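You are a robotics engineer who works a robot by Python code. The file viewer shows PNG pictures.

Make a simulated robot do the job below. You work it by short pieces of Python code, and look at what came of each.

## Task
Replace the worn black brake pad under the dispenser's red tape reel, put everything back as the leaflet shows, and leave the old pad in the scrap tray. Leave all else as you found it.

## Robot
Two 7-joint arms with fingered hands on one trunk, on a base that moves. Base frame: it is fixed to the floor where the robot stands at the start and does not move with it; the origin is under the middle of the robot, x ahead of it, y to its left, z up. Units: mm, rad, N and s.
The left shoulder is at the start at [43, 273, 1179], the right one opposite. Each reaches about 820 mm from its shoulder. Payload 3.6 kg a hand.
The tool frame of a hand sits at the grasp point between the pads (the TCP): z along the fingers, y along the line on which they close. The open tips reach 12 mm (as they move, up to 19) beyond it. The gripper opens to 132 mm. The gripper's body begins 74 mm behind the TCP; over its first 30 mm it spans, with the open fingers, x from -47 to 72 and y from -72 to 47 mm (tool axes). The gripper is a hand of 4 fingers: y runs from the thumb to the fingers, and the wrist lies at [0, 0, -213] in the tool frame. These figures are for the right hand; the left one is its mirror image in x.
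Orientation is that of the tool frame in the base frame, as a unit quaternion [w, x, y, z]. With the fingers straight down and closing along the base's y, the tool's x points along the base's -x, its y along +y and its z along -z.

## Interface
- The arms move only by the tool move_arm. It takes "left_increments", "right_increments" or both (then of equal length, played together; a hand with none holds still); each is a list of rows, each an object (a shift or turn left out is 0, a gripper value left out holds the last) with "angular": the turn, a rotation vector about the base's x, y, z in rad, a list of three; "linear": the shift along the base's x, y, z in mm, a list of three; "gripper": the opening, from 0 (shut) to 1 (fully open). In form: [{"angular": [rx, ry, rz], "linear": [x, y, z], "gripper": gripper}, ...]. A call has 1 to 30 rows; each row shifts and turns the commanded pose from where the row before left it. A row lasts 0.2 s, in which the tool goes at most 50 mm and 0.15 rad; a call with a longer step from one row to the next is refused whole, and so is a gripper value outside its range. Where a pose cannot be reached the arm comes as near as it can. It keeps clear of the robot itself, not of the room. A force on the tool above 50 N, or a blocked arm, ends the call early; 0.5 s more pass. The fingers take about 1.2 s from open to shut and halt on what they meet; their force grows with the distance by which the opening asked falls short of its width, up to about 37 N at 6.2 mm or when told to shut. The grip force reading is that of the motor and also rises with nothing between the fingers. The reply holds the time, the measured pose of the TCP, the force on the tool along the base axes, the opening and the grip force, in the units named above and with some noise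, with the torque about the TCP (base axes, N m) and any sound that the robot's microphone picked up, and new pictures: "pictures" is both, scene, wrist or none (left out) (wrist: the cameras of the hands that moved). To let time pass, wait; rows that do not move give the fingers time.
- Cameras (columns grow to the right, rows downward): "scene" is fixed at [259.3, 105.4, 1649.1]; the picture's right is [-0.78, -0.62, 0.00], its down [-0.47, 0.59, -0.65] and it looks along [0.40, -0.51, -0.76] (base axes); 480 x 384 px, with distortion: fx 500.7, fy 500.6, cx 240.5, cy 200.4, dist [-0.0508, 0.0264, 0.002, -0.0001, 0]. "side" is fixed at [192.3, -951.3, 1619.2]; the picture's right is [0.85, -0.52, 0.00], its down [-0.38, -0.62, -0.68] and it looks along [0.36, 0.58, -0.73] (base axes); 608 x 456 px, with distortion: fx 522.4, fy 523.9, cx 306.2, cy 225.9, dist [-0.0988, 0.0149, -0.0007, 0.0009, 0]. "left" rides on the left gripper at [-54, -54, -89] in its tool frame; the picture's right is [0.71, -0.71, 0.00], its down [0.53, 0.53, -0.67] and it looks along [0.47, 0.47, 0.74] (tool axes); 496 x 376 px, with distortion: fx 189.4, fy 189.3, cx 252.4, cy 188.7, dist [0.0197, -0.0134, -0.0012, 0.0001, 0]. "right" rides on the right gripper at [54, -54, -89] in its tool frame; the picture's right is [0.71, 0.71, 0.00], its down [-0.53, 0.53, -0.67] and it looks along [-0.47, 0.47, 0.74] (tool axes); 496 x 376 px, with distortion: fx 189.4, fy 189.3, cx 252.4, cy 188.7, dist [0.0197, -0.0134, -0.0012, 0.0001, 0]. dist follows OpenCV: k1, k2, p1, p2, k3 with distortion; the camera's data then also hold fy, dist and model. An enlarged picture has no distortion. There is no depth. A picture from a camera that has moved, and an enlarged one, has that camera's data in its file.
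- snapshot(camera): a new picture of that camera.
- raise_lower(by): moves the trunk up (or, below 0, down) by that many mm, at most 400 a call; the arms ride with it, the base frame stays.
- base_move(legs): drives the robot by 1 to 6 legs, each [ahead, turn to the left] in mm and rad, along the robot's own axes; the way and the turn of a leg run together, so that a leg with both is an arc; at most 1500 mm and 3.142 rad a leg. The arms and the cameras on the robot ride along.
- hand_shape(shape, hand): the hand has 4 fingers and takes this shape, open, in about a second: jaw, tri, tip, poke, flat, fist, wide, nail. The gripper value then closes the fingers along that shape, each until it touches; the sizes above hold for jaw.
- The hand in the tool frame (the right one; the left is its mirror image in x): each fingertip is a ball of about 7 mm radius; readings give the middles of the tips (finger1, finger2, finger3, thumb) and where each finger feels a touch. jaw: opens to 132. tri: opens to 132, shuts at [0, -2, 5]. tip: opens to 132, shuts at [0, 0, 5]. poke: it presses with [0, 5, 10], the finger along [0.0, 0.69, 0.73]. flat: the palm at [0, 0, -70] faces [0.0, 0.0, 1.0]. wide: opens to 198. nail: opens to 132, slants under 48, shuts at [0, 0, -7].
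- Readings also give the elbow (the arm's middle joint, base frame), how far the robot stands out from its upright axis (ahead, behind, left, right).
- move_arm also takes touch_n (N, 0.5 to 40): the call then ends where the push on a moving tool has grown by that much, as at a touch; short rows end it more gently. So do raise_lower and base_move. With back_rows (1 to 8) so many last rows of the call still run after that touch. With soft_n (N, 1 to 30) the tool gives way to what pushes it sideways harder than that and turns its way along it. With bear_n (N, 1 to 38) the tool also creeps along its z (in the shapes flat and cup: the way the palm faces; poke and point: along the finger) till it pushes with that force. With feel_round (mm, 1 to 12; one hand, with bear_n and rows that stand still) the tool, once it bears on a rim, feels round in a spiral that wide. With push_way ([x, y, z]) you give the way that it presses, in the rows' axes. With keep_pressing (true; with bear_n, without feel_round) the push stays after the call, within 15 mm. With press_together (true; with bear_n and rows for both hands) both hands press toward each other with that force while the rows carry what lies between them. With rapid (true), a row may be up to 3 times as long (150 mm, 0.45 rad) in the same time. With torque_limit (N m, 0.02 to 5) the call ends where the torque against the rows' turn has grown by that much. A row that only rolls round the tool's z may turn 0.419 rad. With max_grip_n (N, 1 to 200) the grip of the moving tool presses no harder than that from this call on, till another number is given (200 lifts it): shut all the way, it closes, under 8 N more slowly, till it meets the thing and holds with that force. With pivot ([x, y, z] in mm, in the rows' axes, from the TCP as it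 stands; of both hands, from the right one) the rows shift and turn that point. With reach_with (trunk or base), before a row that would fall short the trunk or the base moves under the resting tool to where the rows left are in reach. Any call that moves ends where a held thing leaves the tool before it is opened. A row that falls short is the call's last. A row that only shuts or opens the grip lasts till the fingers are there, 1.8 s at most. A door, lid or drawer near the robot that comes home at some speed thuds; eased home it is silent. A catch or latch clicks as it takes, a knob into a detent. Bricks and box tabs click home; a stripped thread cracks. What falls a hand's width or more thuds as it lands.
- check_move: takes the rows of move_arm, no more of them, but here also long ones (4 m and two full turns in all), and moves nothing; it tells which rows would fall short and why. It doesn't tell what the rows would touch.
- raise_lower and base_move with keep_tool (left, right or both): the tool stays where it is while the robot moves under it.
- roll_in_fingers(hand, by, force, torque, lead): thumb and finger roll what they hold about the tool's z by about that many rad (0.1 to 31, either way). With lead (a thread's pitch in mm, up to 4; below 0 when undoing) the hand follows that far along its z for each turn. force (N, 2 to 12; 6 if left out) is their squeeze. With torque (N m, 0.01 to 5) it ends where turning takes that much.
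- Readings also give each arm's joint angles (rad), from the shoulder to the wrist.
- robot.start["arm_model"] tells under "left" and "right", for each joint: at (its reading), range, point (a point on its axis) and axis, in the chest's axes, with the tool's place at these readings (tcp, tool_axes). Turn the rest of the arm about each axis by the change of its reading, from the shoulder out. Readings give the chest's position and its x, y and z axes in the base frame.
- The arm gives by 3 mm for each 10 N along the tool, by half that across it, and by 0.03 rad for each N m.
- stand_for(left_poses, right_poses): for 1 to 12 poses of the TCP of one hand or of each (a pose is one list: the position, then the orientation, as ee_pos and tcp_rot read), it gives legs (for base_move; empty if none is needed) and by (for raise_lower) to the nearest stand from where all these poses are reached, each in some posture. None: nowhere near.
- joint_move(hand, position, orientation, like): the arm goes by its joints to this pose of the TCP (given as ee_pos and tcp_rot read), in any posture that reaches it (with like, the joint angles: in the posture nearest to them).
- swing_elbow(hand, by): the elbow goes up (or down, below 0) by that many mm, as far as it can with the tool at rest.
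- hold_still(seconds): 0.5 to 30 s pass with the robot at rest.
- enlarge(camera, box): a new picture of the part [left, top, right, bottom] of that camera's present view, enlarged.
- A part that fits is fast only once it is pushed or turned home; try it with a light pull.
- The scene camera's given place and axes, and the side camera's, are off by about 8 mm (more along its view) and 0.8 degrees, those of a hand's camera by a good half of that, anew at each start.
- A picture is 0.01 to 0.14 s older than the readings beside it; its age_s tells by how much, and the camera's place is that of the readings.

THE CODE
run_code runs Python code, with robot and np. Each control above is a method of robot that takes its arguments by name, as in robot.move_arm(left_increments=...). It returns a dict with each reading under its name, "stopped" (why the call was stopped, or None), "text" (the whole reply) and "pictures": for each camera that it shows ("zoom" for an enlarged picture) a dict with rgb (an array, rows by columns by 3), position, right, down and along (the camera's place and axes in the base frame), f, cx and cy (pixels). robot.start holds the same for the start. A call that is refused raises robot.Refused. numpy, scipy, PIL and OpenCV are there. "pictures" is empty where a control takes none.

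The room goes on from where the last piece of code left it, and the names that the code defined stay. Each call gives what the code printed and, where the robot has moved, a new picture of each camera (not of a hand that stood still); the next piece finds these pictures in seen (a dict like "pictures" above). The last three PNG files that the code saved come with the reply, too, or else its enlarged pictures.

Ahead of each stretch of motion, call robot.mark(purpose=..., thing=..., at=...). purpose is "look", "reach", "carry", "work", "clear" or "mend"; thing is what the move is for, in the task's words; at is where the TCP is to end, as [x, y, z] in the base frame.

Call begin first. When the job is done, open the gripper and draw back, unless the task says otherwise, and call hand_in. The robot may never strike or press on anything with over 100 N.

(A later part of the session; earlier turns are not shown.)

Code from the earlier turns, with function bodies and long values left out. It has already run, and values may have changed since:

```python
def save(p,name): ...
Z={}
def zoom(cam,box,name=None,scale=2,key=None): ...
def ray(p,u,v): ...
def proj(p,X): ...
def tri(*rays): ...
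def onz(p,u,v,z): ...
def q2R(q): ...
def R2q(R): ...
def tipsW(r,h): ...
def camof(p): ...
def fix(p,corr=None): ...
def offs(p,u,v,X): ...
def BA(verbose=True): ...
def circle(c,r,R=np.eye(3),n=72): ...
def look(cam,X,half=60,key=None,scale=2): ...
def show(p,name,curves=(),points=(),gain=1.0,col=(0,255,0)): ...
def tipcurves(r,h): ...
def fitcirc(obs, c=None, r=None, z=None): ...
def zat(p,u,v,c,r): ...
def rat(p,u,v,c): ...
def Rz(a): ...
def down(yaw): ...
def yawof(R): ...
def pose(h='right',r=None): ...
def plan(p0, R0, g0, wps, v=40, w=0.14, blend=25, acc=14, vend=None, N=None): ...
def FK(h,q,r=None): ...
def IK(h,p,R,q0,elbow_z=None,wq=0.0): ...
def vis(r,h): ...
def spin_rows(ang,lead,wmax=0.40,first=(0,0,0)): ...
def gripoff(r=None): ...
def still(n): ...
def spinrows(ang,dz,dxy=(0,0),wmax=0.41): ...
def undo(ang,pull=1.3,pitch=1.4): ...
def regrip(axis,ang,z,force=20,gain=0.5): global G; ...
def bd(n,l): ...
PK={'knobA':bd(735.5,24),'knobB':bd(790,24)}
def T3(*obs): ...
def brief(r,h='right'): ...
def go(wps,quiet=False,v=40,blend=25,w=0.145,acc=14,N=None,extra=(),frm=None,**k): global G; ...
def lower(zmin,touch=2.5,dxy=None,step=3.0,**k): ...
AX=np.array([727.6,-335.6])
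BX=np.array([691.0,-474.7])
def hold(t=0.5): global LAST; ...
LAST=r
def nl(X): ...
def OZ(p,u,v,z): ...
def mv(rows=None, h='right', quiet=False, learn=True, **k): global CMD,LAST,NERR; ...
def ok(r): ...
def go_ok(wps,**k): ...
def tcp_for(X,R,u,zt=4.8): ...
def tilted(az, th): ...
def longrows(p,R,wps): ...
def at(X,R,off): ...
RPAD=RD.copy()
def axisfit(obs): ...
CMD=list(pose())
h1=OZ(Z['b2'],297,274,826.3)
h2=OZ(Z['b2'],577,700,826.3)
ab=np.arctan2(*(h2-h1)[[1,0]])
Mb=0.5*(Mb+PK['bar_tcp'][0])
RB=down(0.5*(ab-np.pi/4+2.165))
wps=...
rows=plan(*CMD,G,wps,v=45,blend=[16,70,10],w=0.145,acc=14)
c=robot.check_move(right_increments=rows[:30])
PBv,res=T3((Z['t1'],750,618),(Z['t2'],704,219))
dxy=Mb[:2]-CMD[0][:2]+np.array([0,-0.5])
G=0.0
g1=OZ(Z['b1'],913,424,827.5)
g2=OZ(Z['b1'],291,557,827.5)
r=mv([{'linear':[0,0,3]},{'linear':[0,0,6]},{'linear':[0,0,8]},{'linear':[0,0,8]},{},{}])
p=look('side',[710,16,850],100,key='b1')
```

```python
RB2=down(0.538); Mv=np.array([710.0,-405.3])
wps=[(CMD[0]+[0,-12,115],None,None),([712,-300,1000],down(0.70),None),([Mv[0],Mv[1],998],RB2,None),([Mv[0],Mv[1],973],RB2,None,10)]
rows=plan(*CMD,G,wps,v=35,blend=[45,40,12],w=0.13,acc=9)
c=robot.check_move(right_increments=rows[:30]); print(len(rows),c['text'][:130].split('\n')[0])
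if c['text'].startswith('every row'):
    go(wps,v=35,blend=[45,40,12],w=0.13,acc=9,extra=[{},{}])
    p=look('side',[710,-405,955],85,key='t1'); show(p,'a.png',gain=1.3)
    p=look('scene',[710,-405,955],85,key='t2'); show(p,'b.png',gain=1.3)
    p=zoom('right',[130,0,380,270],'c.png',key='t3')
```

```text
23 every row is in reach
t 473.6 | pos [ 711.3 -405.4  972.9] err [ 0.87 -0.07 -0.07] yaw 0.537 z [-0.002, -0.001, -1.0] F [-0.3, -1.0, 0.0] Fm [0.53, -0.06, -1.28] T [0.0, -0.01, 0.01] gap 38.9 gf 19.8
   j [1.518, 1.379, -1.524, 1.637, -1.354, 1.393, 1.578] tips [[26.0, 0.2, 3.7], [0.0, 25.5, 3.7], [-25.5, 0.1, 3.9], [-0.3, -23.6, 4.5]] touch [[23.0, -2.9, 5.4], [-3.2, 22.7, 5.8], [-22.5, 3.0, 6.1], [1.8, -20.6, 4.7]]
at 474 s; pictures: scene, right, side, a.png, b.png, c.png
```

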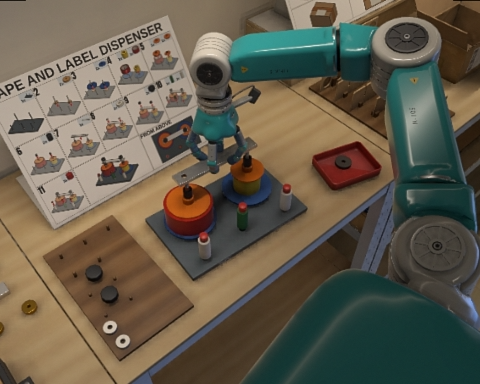

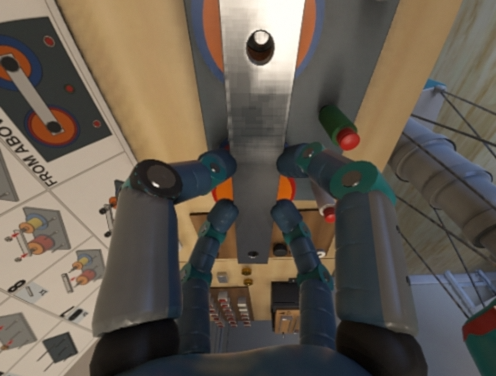

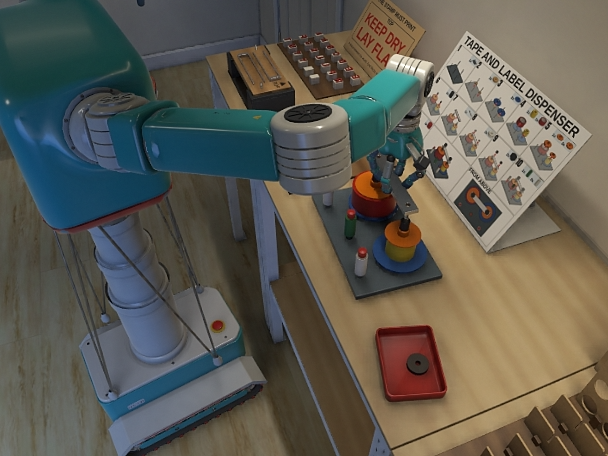

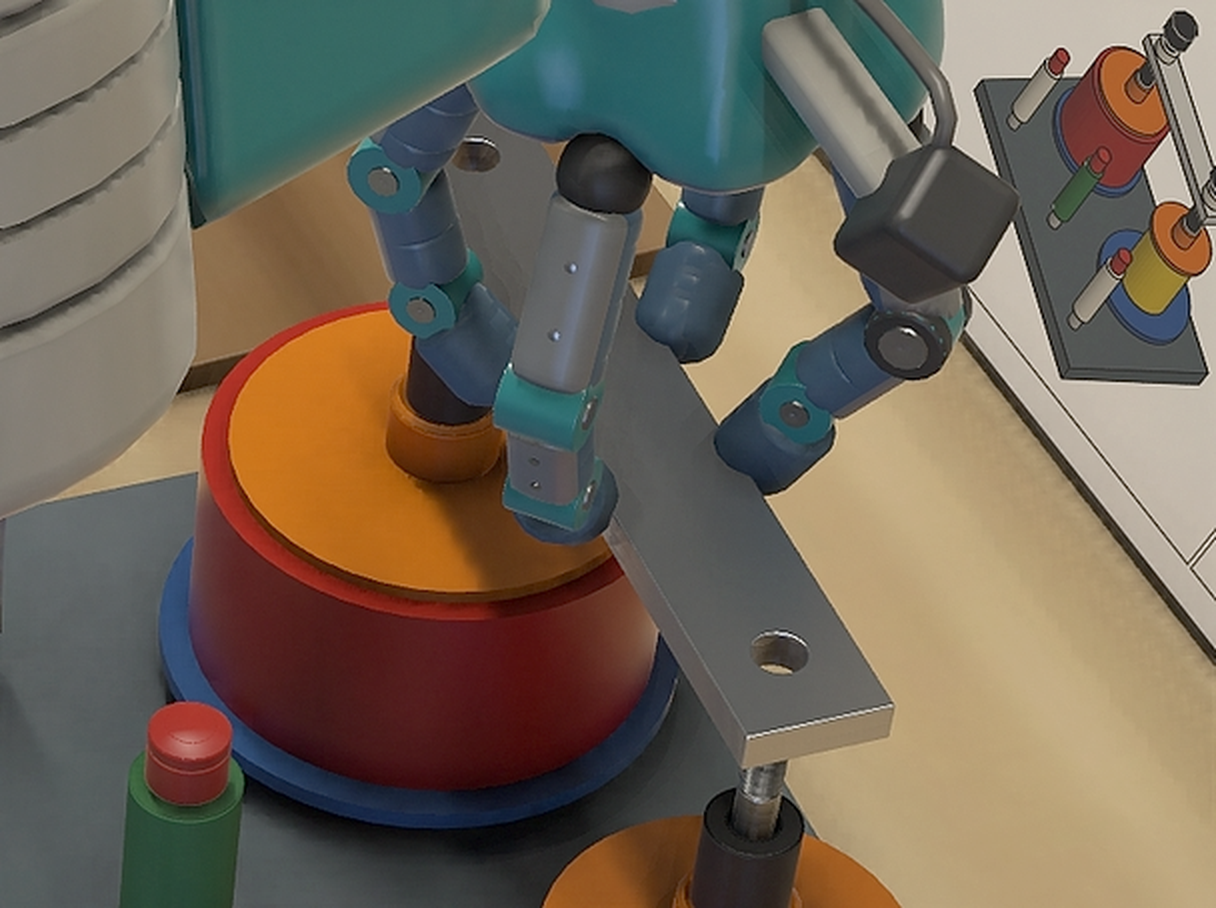

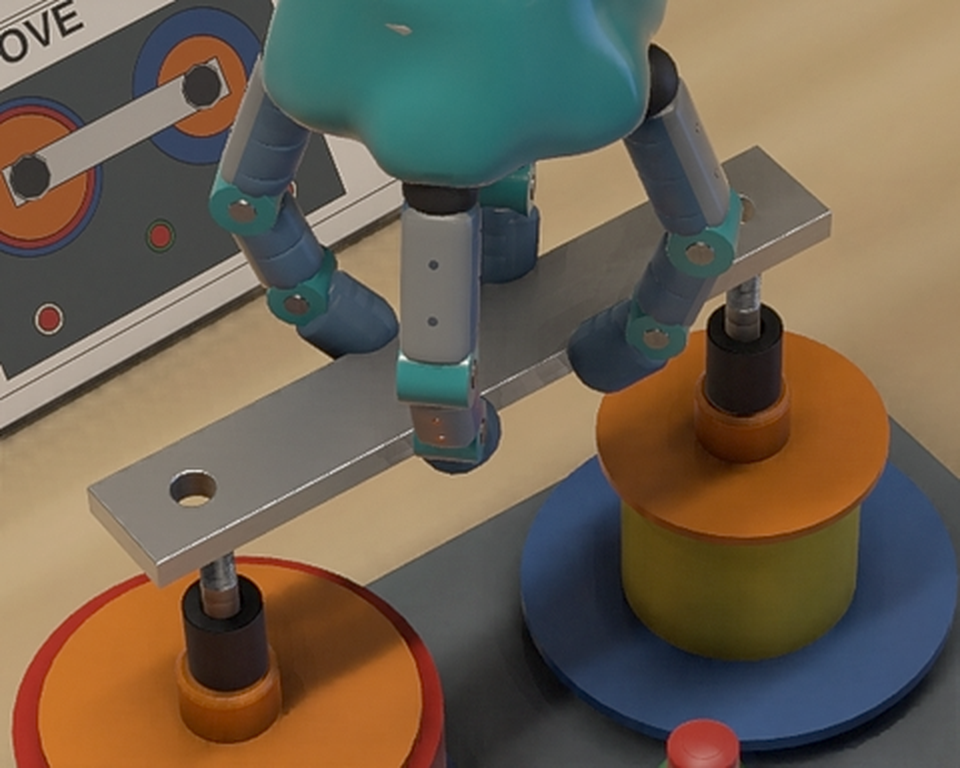

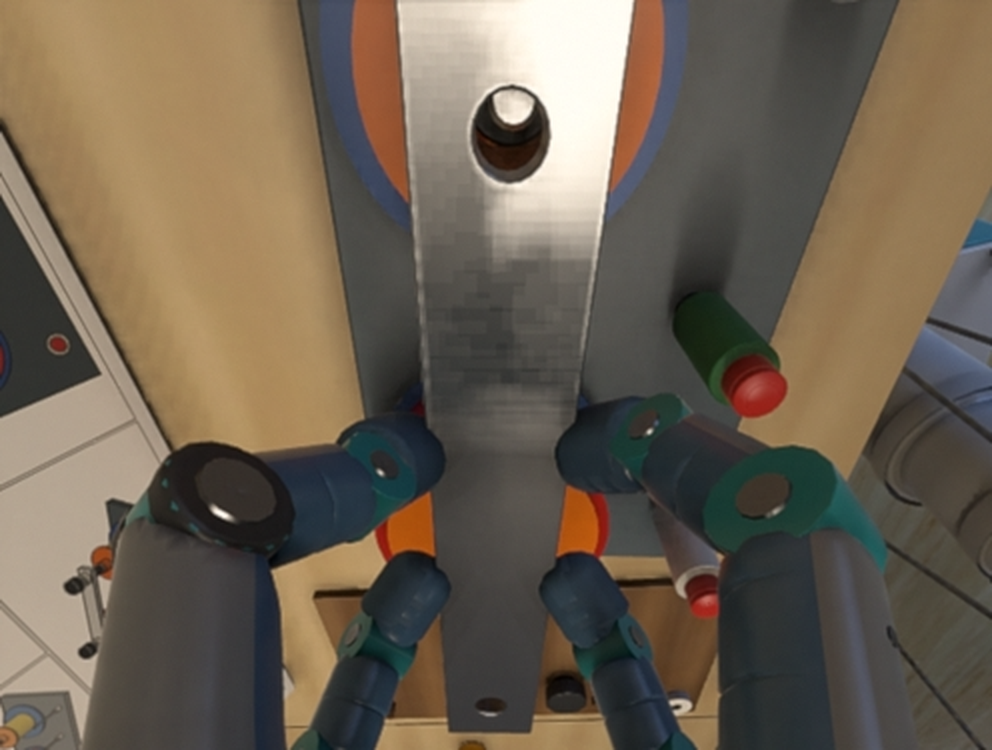

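```python
HA,ra=T3((Z['t1'],475,154),(Z['t2'],193,487)); HB,rb=T3((Z['t1'],780,652),(Z['t2'],734,209))
c1,_=T3((Z['t1'],892,703),(Z['t2'],757,145)); c2,_=T3((Z['t1'],745,738),(Z['t2'],831,212))
print(HA,ra,HB,rb,c1,c2, 'B from side only',OZ(Z['t1'],780,652,(c1[2]+c2[2])/2))
axB,_=axisfit([(Z['t1'],761,790),(Z['t1'],757,830),(Z['t2'],744,290),(Z['t2'],744,330)]); print('post B',axB)
PAv=np.array([728.45,-335.8]); PBv2=np.array([691.8,-474.8])
print('A off',PAv-HA[:2],'B off',PBv2-HB[:2], 'len',np.linalg.norm(HA-HB))
```

```text
[ 730.25 -332.88  969.55] [0.2, 0.2] [ 693.19 -472.18  969.85] [0.3, 0.3] [ 701.94 -492.19  969.92] [ 675.49 -485.3   969.25] B from side only [ 693.79 -471.86  969.59]
post B [ 692.2  -475.66]
A off [-1.8  -2.92] B off [-1.39 -2.62] len 144.143017817104
at 474 s; pictures: none, as the robot has not moved
```

```python
rows=[{'linear':[-1.5,-2.85,-1],'angular':[0,0,0.003]},{'linear':[0,0,-1.5]}]+[{'linear':[0,0,-2]}]*15
r=mv(rows,touch_n=4)
p=look('side',[710,-405,940],85,key='t1'); show(p,'a.png',gain=1.3)
p=look('scene',[710,-405,940],85,key='t2'); show(p,'b.png',gain=1.3)
p=zoom('right',[130,0,380,270],'c.png',key='t3')
```

```text
t 476.9 | pos [ 709.1 -409.5  951.9] err [0. 0. 0.] yaw 0.537 z [0.0, 0.0, -1.0] F [-0.4, -0.5, 2.2] Fm None T [0.01, 0.0, 0.05] gap 38.9 gf 20.0
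   j [1.475, 1.372, -1.531, 1.637, -1.377, 1.347, 1.571] tips [[26.0, 0.2, 3.7], [0.0, 25.5, 3.7], [-25.5, 0.1, 3.9], [-0.3, -23.6, 4.5]] touch [[22.8, -3.2, 6.0], [-2.3, 22.7, 5.2], [-23.2, 2.9, 5.6], [1.7, -20.8, 4.6]]
   STOP stopped in row 14 (right hand): the force on the tool changed by as much as was asked; the commanded pose now lies on the row's line, as far along as the tool got
at 477 s; pictures: scene, right, side, a.png, b.png, c.png
```

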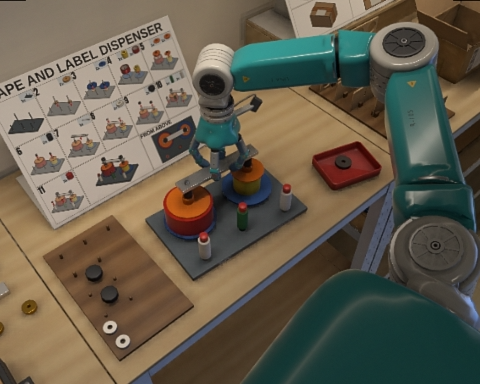

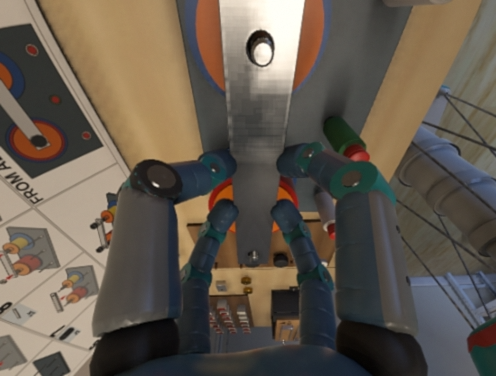

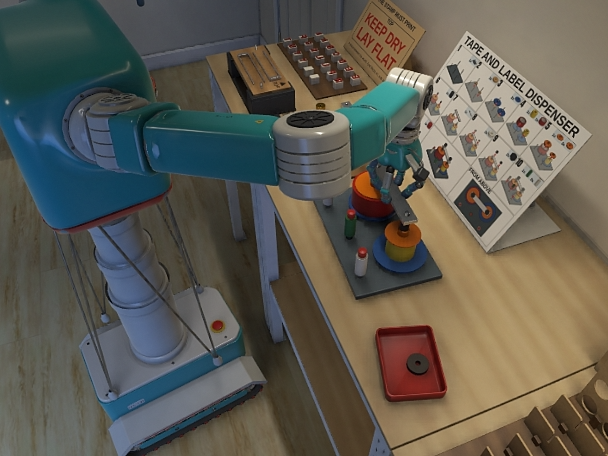

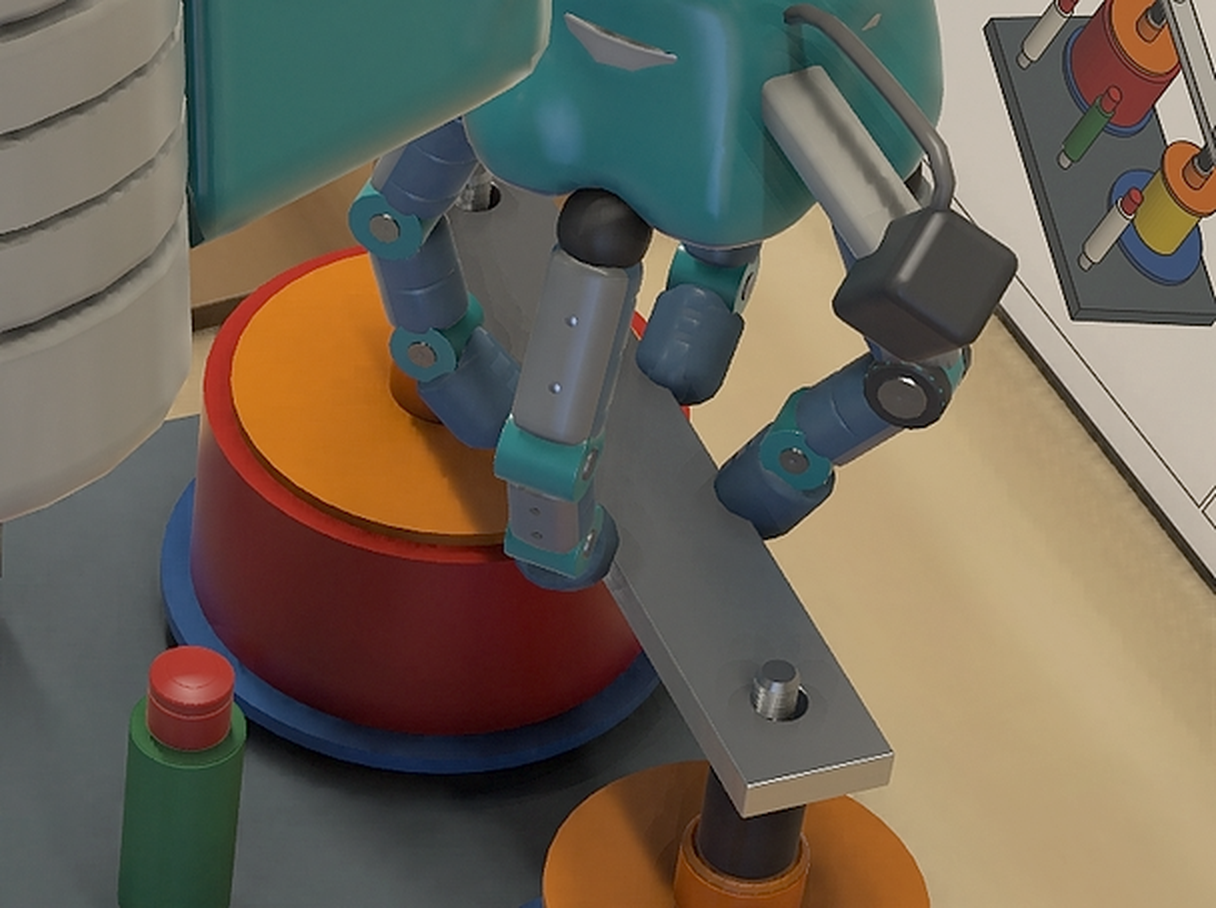

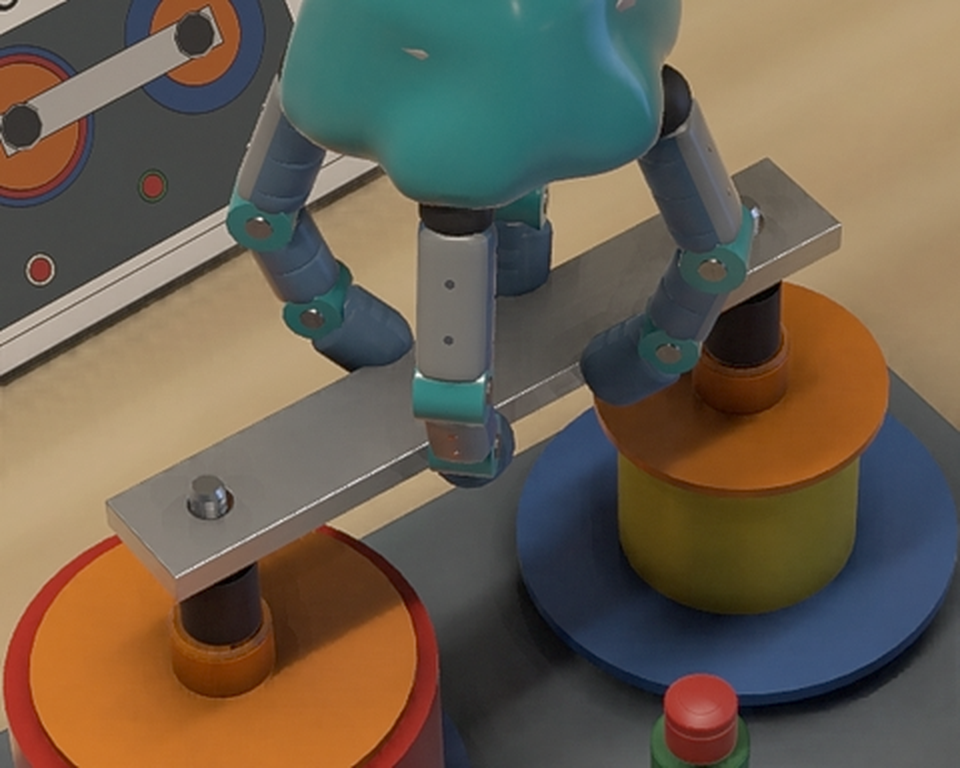

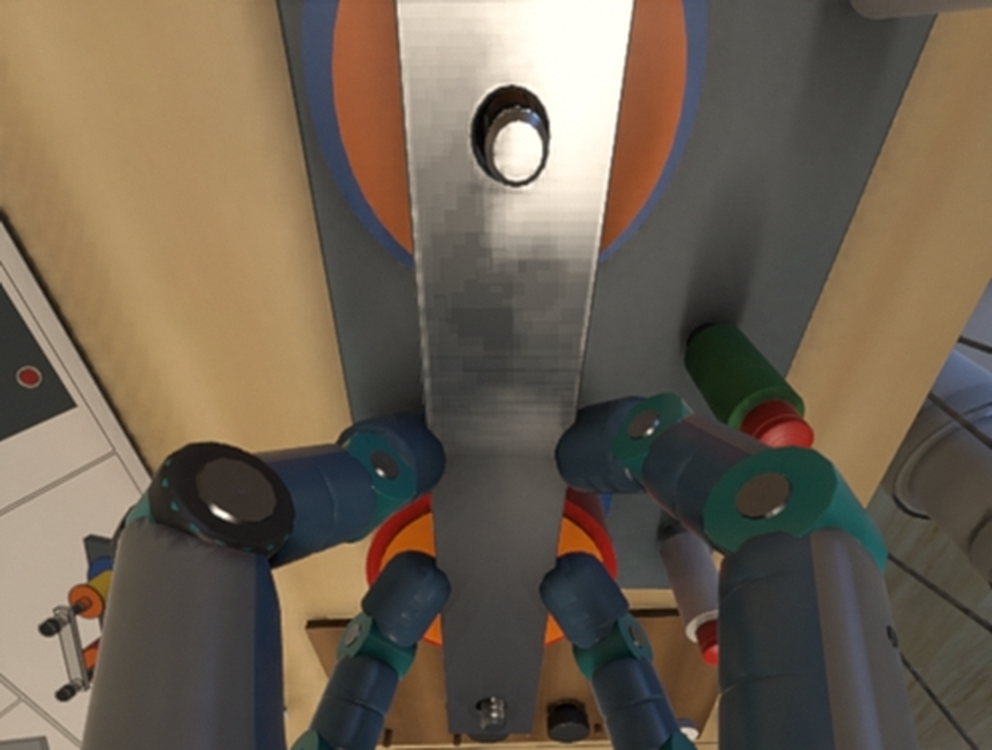

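```python
rows=[{'linear':[-0.35,0.85,0]}]+[{'linear':[0,0,-1.3]}]*9
r=mv(rows,touch_n=4)
p=look('side',[710,-405,940],85,key='t1'); show(p,'a.png',gain=1.3)
p=look('scene',[710,-405,940],85,key='t2'); show(p,'b.png',gain=1.3)
```

```text
t 479.1 | pos [ 708.2 -407.7  946.4] err [0. 0. 0.] yaw 0.537 z [0.004, -0.001, -1.0] F [0.7, -0.3, -1.7] Fm None T [0.01, -0.06, -0.01] gap 22.8 gf 20.1
   j [1.464, 1.372, -1.532, 1.644, -1.386, 1.333, 1.581] tips [[4.7, 0.2, -3.4], [-0.2, 4.9, -2.5], [-4.5, 0.5, -3.3], [0.3, -6.1, -1.7]] touch None
   STOP stopped in row 9 (right hand): the force on the tool passed its limit at 81 N (the readings are from after the stop); the commanded pose is now the measured one
   extra {'stops so far': '1, the hardest at 81 N'}
at 480 s; hardest force stop 81 N; pictures: scene, right, side, a.png, b.png
```

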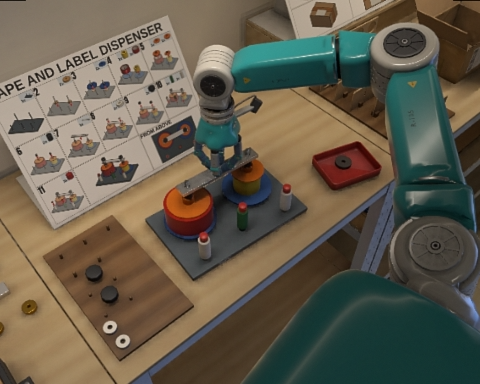

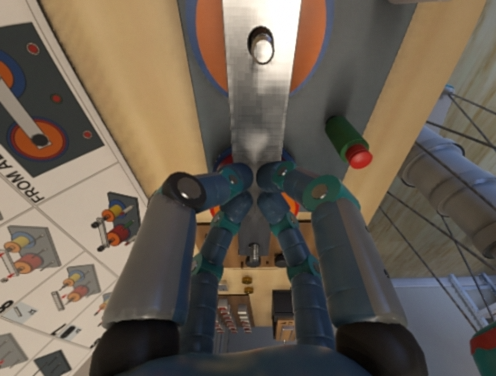

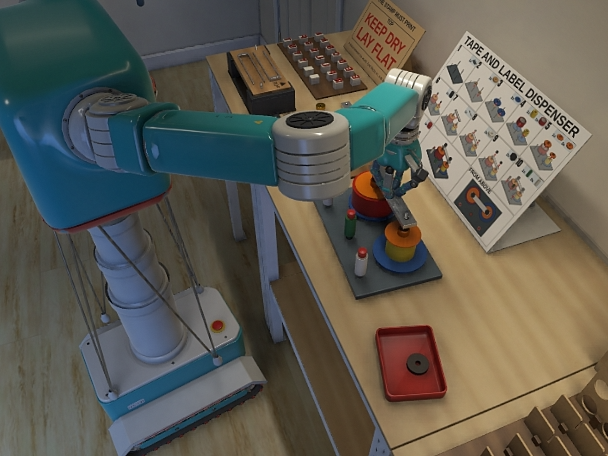

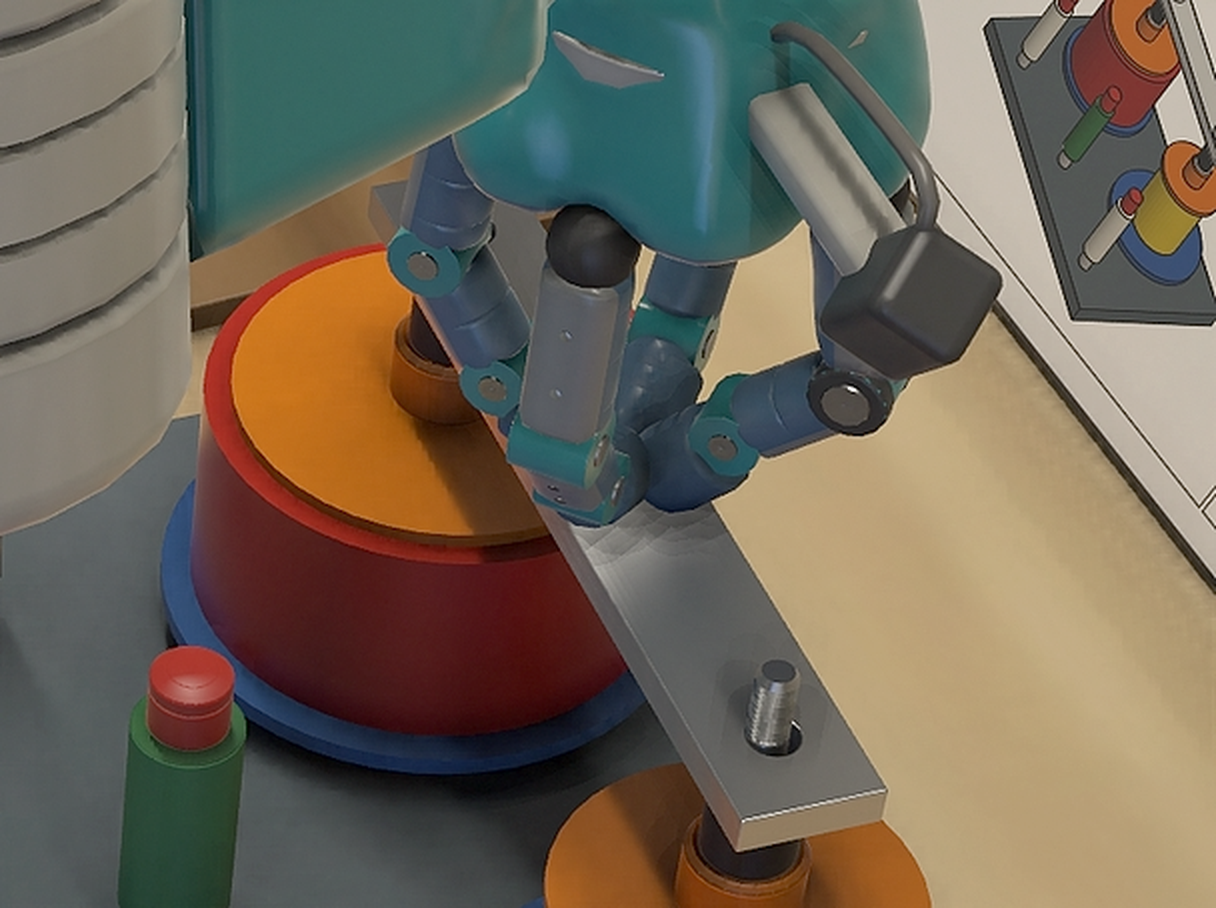

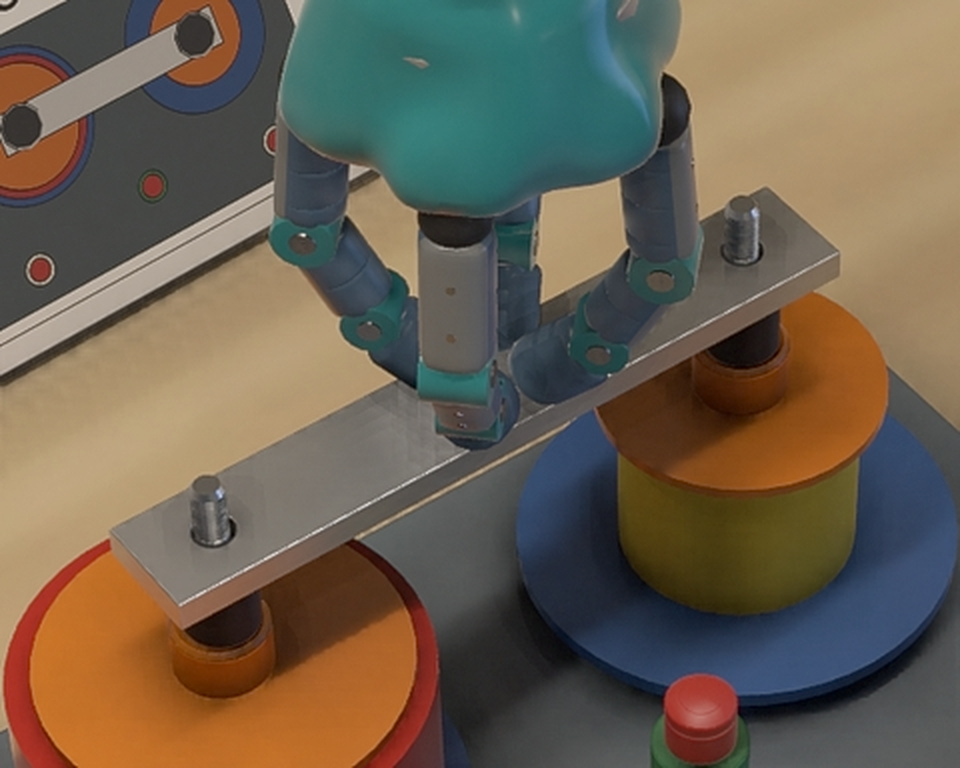

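```python
WB,rb=T3((Z['b1'],696,767),(Z['b2'],818,265)); WA,ra=T3((Z['b1'],533,813),(Z['b2'],913,368)); print(WB,rb,WA,ra,PK['washB_tcp'],PK['washA_tcp'])
CMD=list(pose()); NERR=1
RW=down(0.336)
robot.mark(purpose='clear',thing='bar',at=[708,-408,975])
r=mv([{'linear':[0,0,4]},{'linear':[0,0,9]},{'linear':[0,0,14]}])
if not r['stopped']:
    robot.mark(purpose='reach',thing='steel washer',at=[WB[0],WB[1],828])
    wps=[([706,-400,1000],None,20/132),([WB[0]+3,WB[1]-90,990],RW,70/132),([WB[0],WB[1],895],RW,100/132)]
    rows=plan(*CMD,G,wps,v=45,blend=[15,60],w=0.145,acc=14)
    c=robot.check_move(right_increments=rows[:30]); print(len(rows),c['text'][:130].split('\n')[0])
    if c['text'].startswith('every row'):
        go_ok(wps,v=45,blend=[15,60])
        p=look('side',[710,-405,920],105,key='t1'); show(p,'a.png',gain=1.3)
        p=look('scene',[710,-405,920],105,key='t2'); show(p,'b.png',gain=1.3)
```

```text
[680.34 -70.36 836.42] [0.1, 0.1] [643.42 -66.38 836.5 ] [0.1, 0.1] [678.  -68.9 826.6] [639.9 -66.7 826.9]
t 480.9 | pos [ 708.6 -408.4  972.9] err [ 0.2  -0.35 -0.25] yaw 0.537 z [0.004, -0.001, -1.0] F [0.8, -0.1, 0.2] Fm None T [-0.01, 0.0, -0.05] gap 0.0 gf 19.7
   j [1.504, 1.388, -1.508, 1.639, -1.36, 1.393, 1.571] tips [[5.2, -0.6, 5.7], [0.1, 5.5, 5.0], [-5.3, -0.7, 5.5], [-0.1, -4.9, 5.0]] touch None
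   extra {'stops so far': '1, the hardest at 81 N'}
12 every row is in reach
t 483.8 | pos [680.  -69.7 894. ] err [-0.23  0.44 -0.67] yaw 0.334 z [0.0, 0.0, -1.0] F [-1.0, 0.4, 0.1] Fm None T [-0.04, 0.01, 0.0] gap 95.4 gf 0.1
   j [1.602, 0.595, -1.559, 1.62, -1.496, 1.293, 2.564] tips [[55.7, -0.2, 6.9], [-0.3, 55.1, 6.1], [-54.9, 0.1, 6.2], [-0.4, -56.4, 6.4]] touch None
   extra {'stops so far': '1, the hardest at 81 N'}
at 484 s; pictures: scene, right, side, a.png, b.png
```

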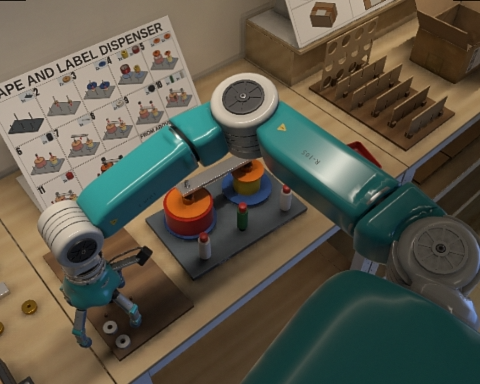

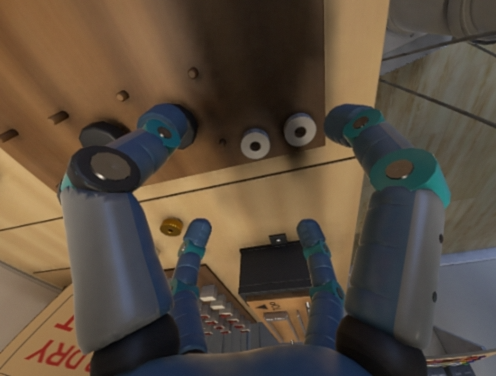

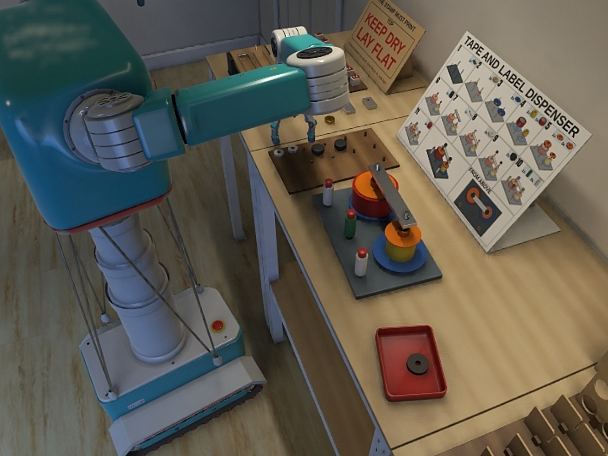

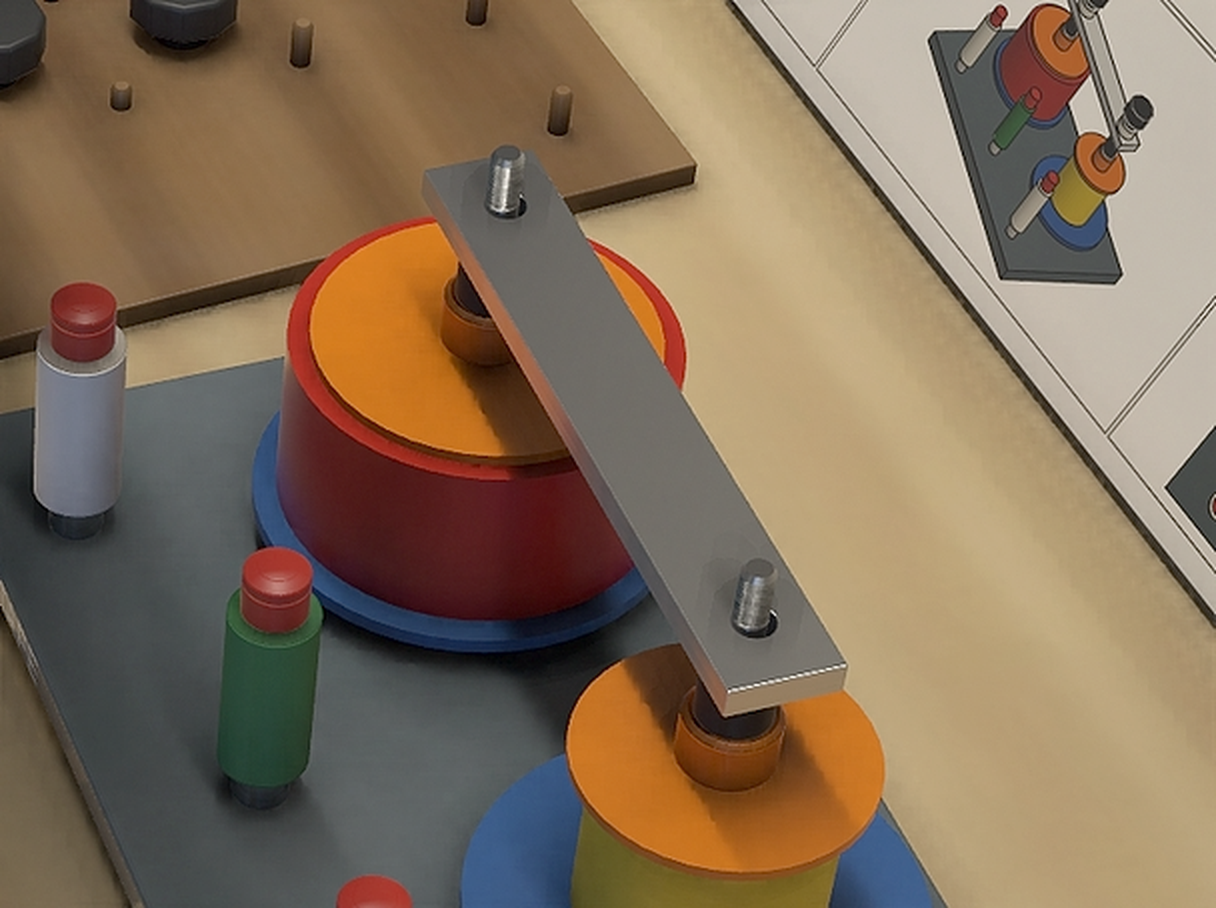

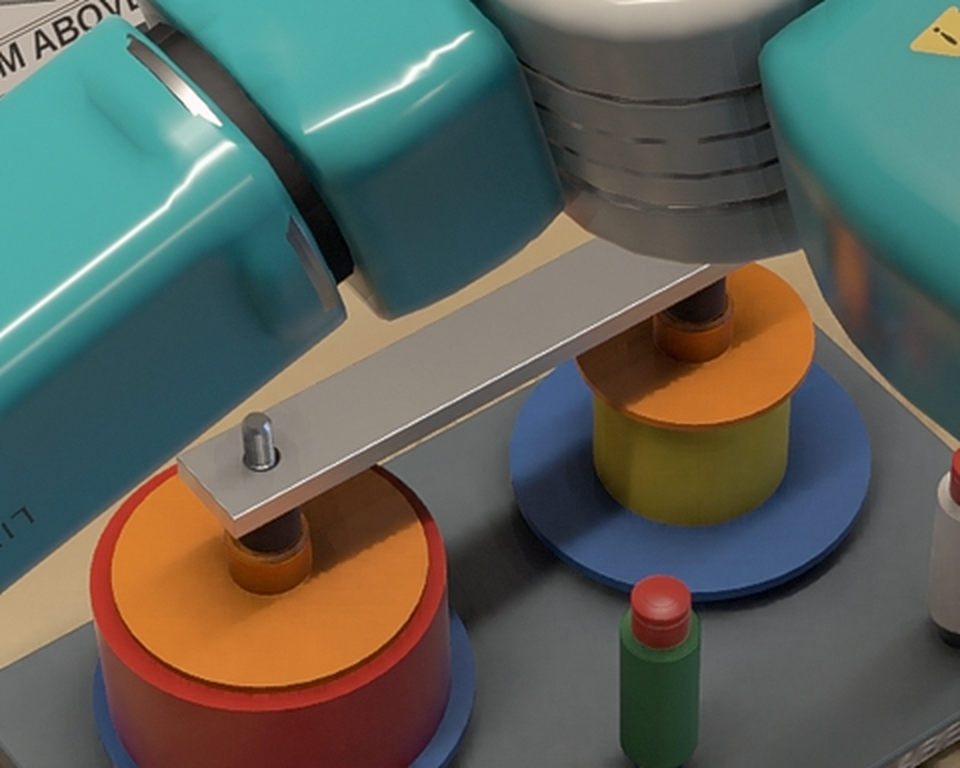

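```python
print('bar top corner',T3((Z['t1'],424,172),(Z['t2'],234,519)))
r=robot.hand_shape(shape='nail',hand='right'); LAST=r; G=1.0; brief(r)
if not r['stopped']:
    wps=[([WB[0],WB[1],868],RW,45/132,8),([WB[0],WB[1],846],RW,34/132,8)]
    go(wps,blend=3,extra=[{},{},{}])
    tw=tipsW(LAST,'right'); print(tw,(tw[1]+tw[3])/2,WB)
    p=look('scene',[680,-70,840],50,key='w2'); show(p,'a.png',gain=1.3,points=[tw[1],tw[3]])
    p=look('side',[680,-70,840],50,key='w1'); show(p,'b.png',gain=1.3,points=[tw[1],tw[3]])
```

```text
bar top corner (array([ 719.95, -316.18,  938.66]), [0.1, 0.1])
t 484.7 | pos [679.9 -69.2 895.7] err [-0.33  0.94  1.03] yaw 0.334 z [0.0, 0.0, -1.0] F [-0.7, 0.2, 0.7] Fm None T [0.02, 0.0, -0.02] gap 131.3 gf 0.1
   j [1.602, 0.595, -1.559, 1.62, -1.496, 1.293, 2.564] tips [[91.9, -0.2, -7.2], [-0.2, 72.1, 4.6], [-92.8, 0.2, -6.6], [-0.1, -72.8, 5.4]] touch None
   extra {'stops so far': '1, the hardest at 81 N'}
t 487.2 | pos [680.4 -69.9 845.8] err [ 0.05  0.34 -0.15] yaw 0.334 z [0.0, 0.0, -1.0] F [0.0, -0.4, -0.1] Fm [-0.23, 0.44, -0.01] T [-0.01, 0.02, -0.04] gap 34.8 gf 0.0
   j [1.525, 0.546, -1.606, 1.571, -1.569, 1.229, 2.562] tips [[95.5, 0.4, -7.6], [-0.5, 22.2, -7.1], [-95.3, -0.7, -8.6], [-0.2, -28.2, -5.8]] touch None
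   extra {'stops so far': '1, the hardest at 81 N'}
[[ 590.03 -100.79  853.4 ]
 [ 673.6   -48.76  852.9 ]
 [ 770.68  -39.36  854.4 ]
 [ 689.82  -96.48  851.6 ]] [681.71 -72.62 852.25] [680.34 -70.36 836.42]
at 487 s; pictures: scene, right, side, a.png, b.png
```

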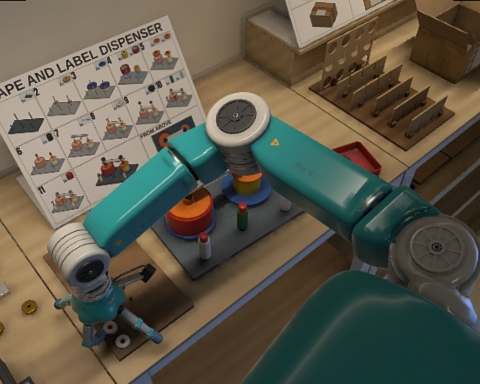

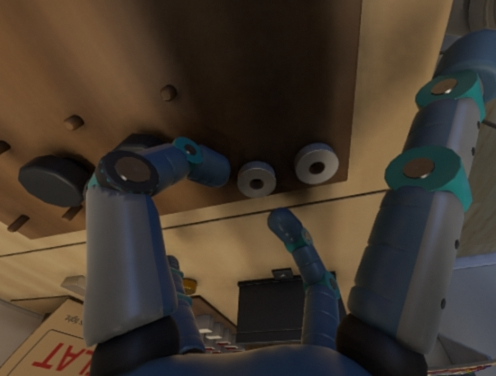

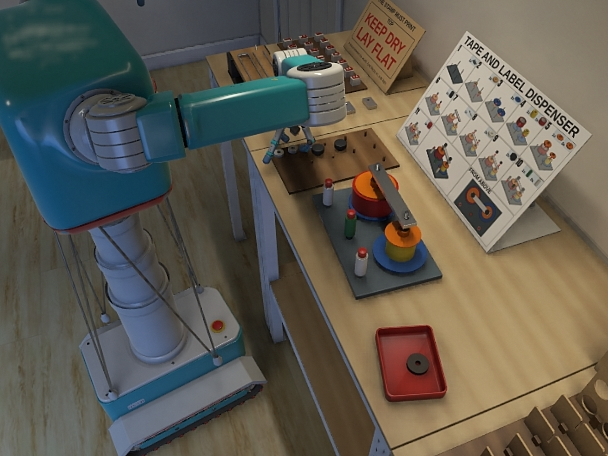

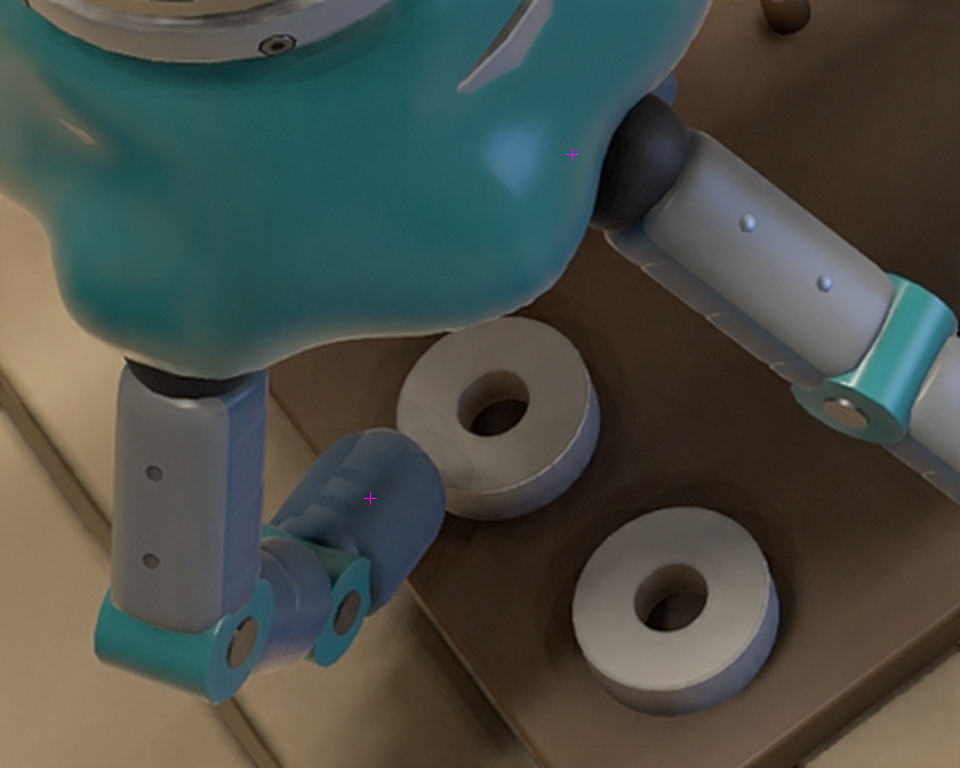

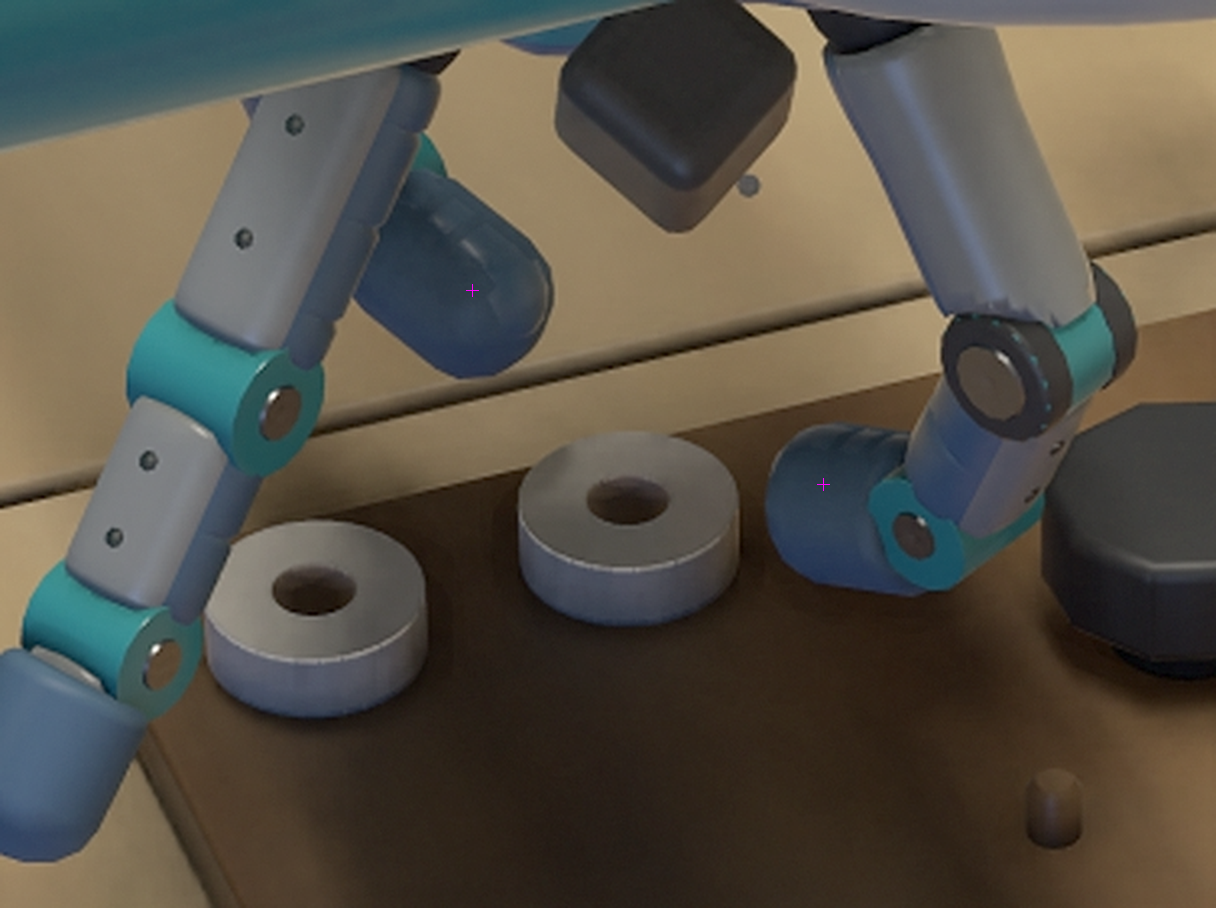

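```python
r=lower(825,touch=2.0,dxy=(-1.4,2.0),step=2.5)
print(tipsW(r,'right'))
r=mv([{},{'gripper':0.0},{}],max_grip_n=5,bear_n=3); G=0.0
print(tipsW(r,'right'))
p=look('scene',[680,-70,840],50,key='w2'); show(p,'a.png',gain=1.3)
p=zoom('right',[203,145,303,235],'b.png',key='t3')
```

```text
t 489.6 | pos [678.3 -69.9 828.8] err [0. 0. 0.] yaw 0.334 z [-0.0, 0.002, -1.0] F [-0.4, 0.3, 1.2] Fm None T [0.03, 0.01, 0.0] gap 34.3 gf 0.1
   j [1.51, 0.524, -1.635, 1.548, -1.583, 1.194, 2.562] tips [[89.8, -0.9, -4.0], [-0.2, 23.6, -6.3], [-96.1, -0.7, -8.9], [0.5, -24.0, -6.3]] touch [None, [1.1, 19.3, -0.1], None, None]
   STOP stopped in row 9 (right hand): the force on the tool changed by as much as was asked; the commanded pose now lies on the row's line, as far along as the tool got
   extra {'stops so far': '1, the hardest at 81 N'}
[[ 593.75 -100.16  832.77]
 [ 670.76  -47.55  835.15]
 [ 769.33  -39.11  837.73]
 [ 685.69  -92.75  835.05]]
t 490.9 | pos [679.7 -67.7 828. ] err [0. 0. 0.] yaw 0.334 z [0.0, 0.0, -1.0] F [-0.5, -0.8, 2.2] Fm [-0.01, 0.25, 2.21] T [0.02, 0.0, -0.02] gap 20.8 gf 5.1
   j [1.51, 0.524, -1.635, 1.545, -1.583, 1.194, 2.562] tips [[95.2, -0.8, -8.1], [-0.6, 16.0, -7.1], [-96.1, -0.7, -8.9], [-0.1, -18.4, -6.8]] touch [None, [0.6, 12.3, -4.3], None, [-0.2, -14.2, -4.9]]
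   extra {'stops so far': '1, the hardest at 81 N'}
[[590.01 -99.63 836.1 ]
 [675.03 -52.39 835.1 ]
 [770.73 -36.9  836.9 ]
 [685.82 -85.05 834.8 ]]
at 491 s; pictures: scene, right, side, a.png, b.png
```

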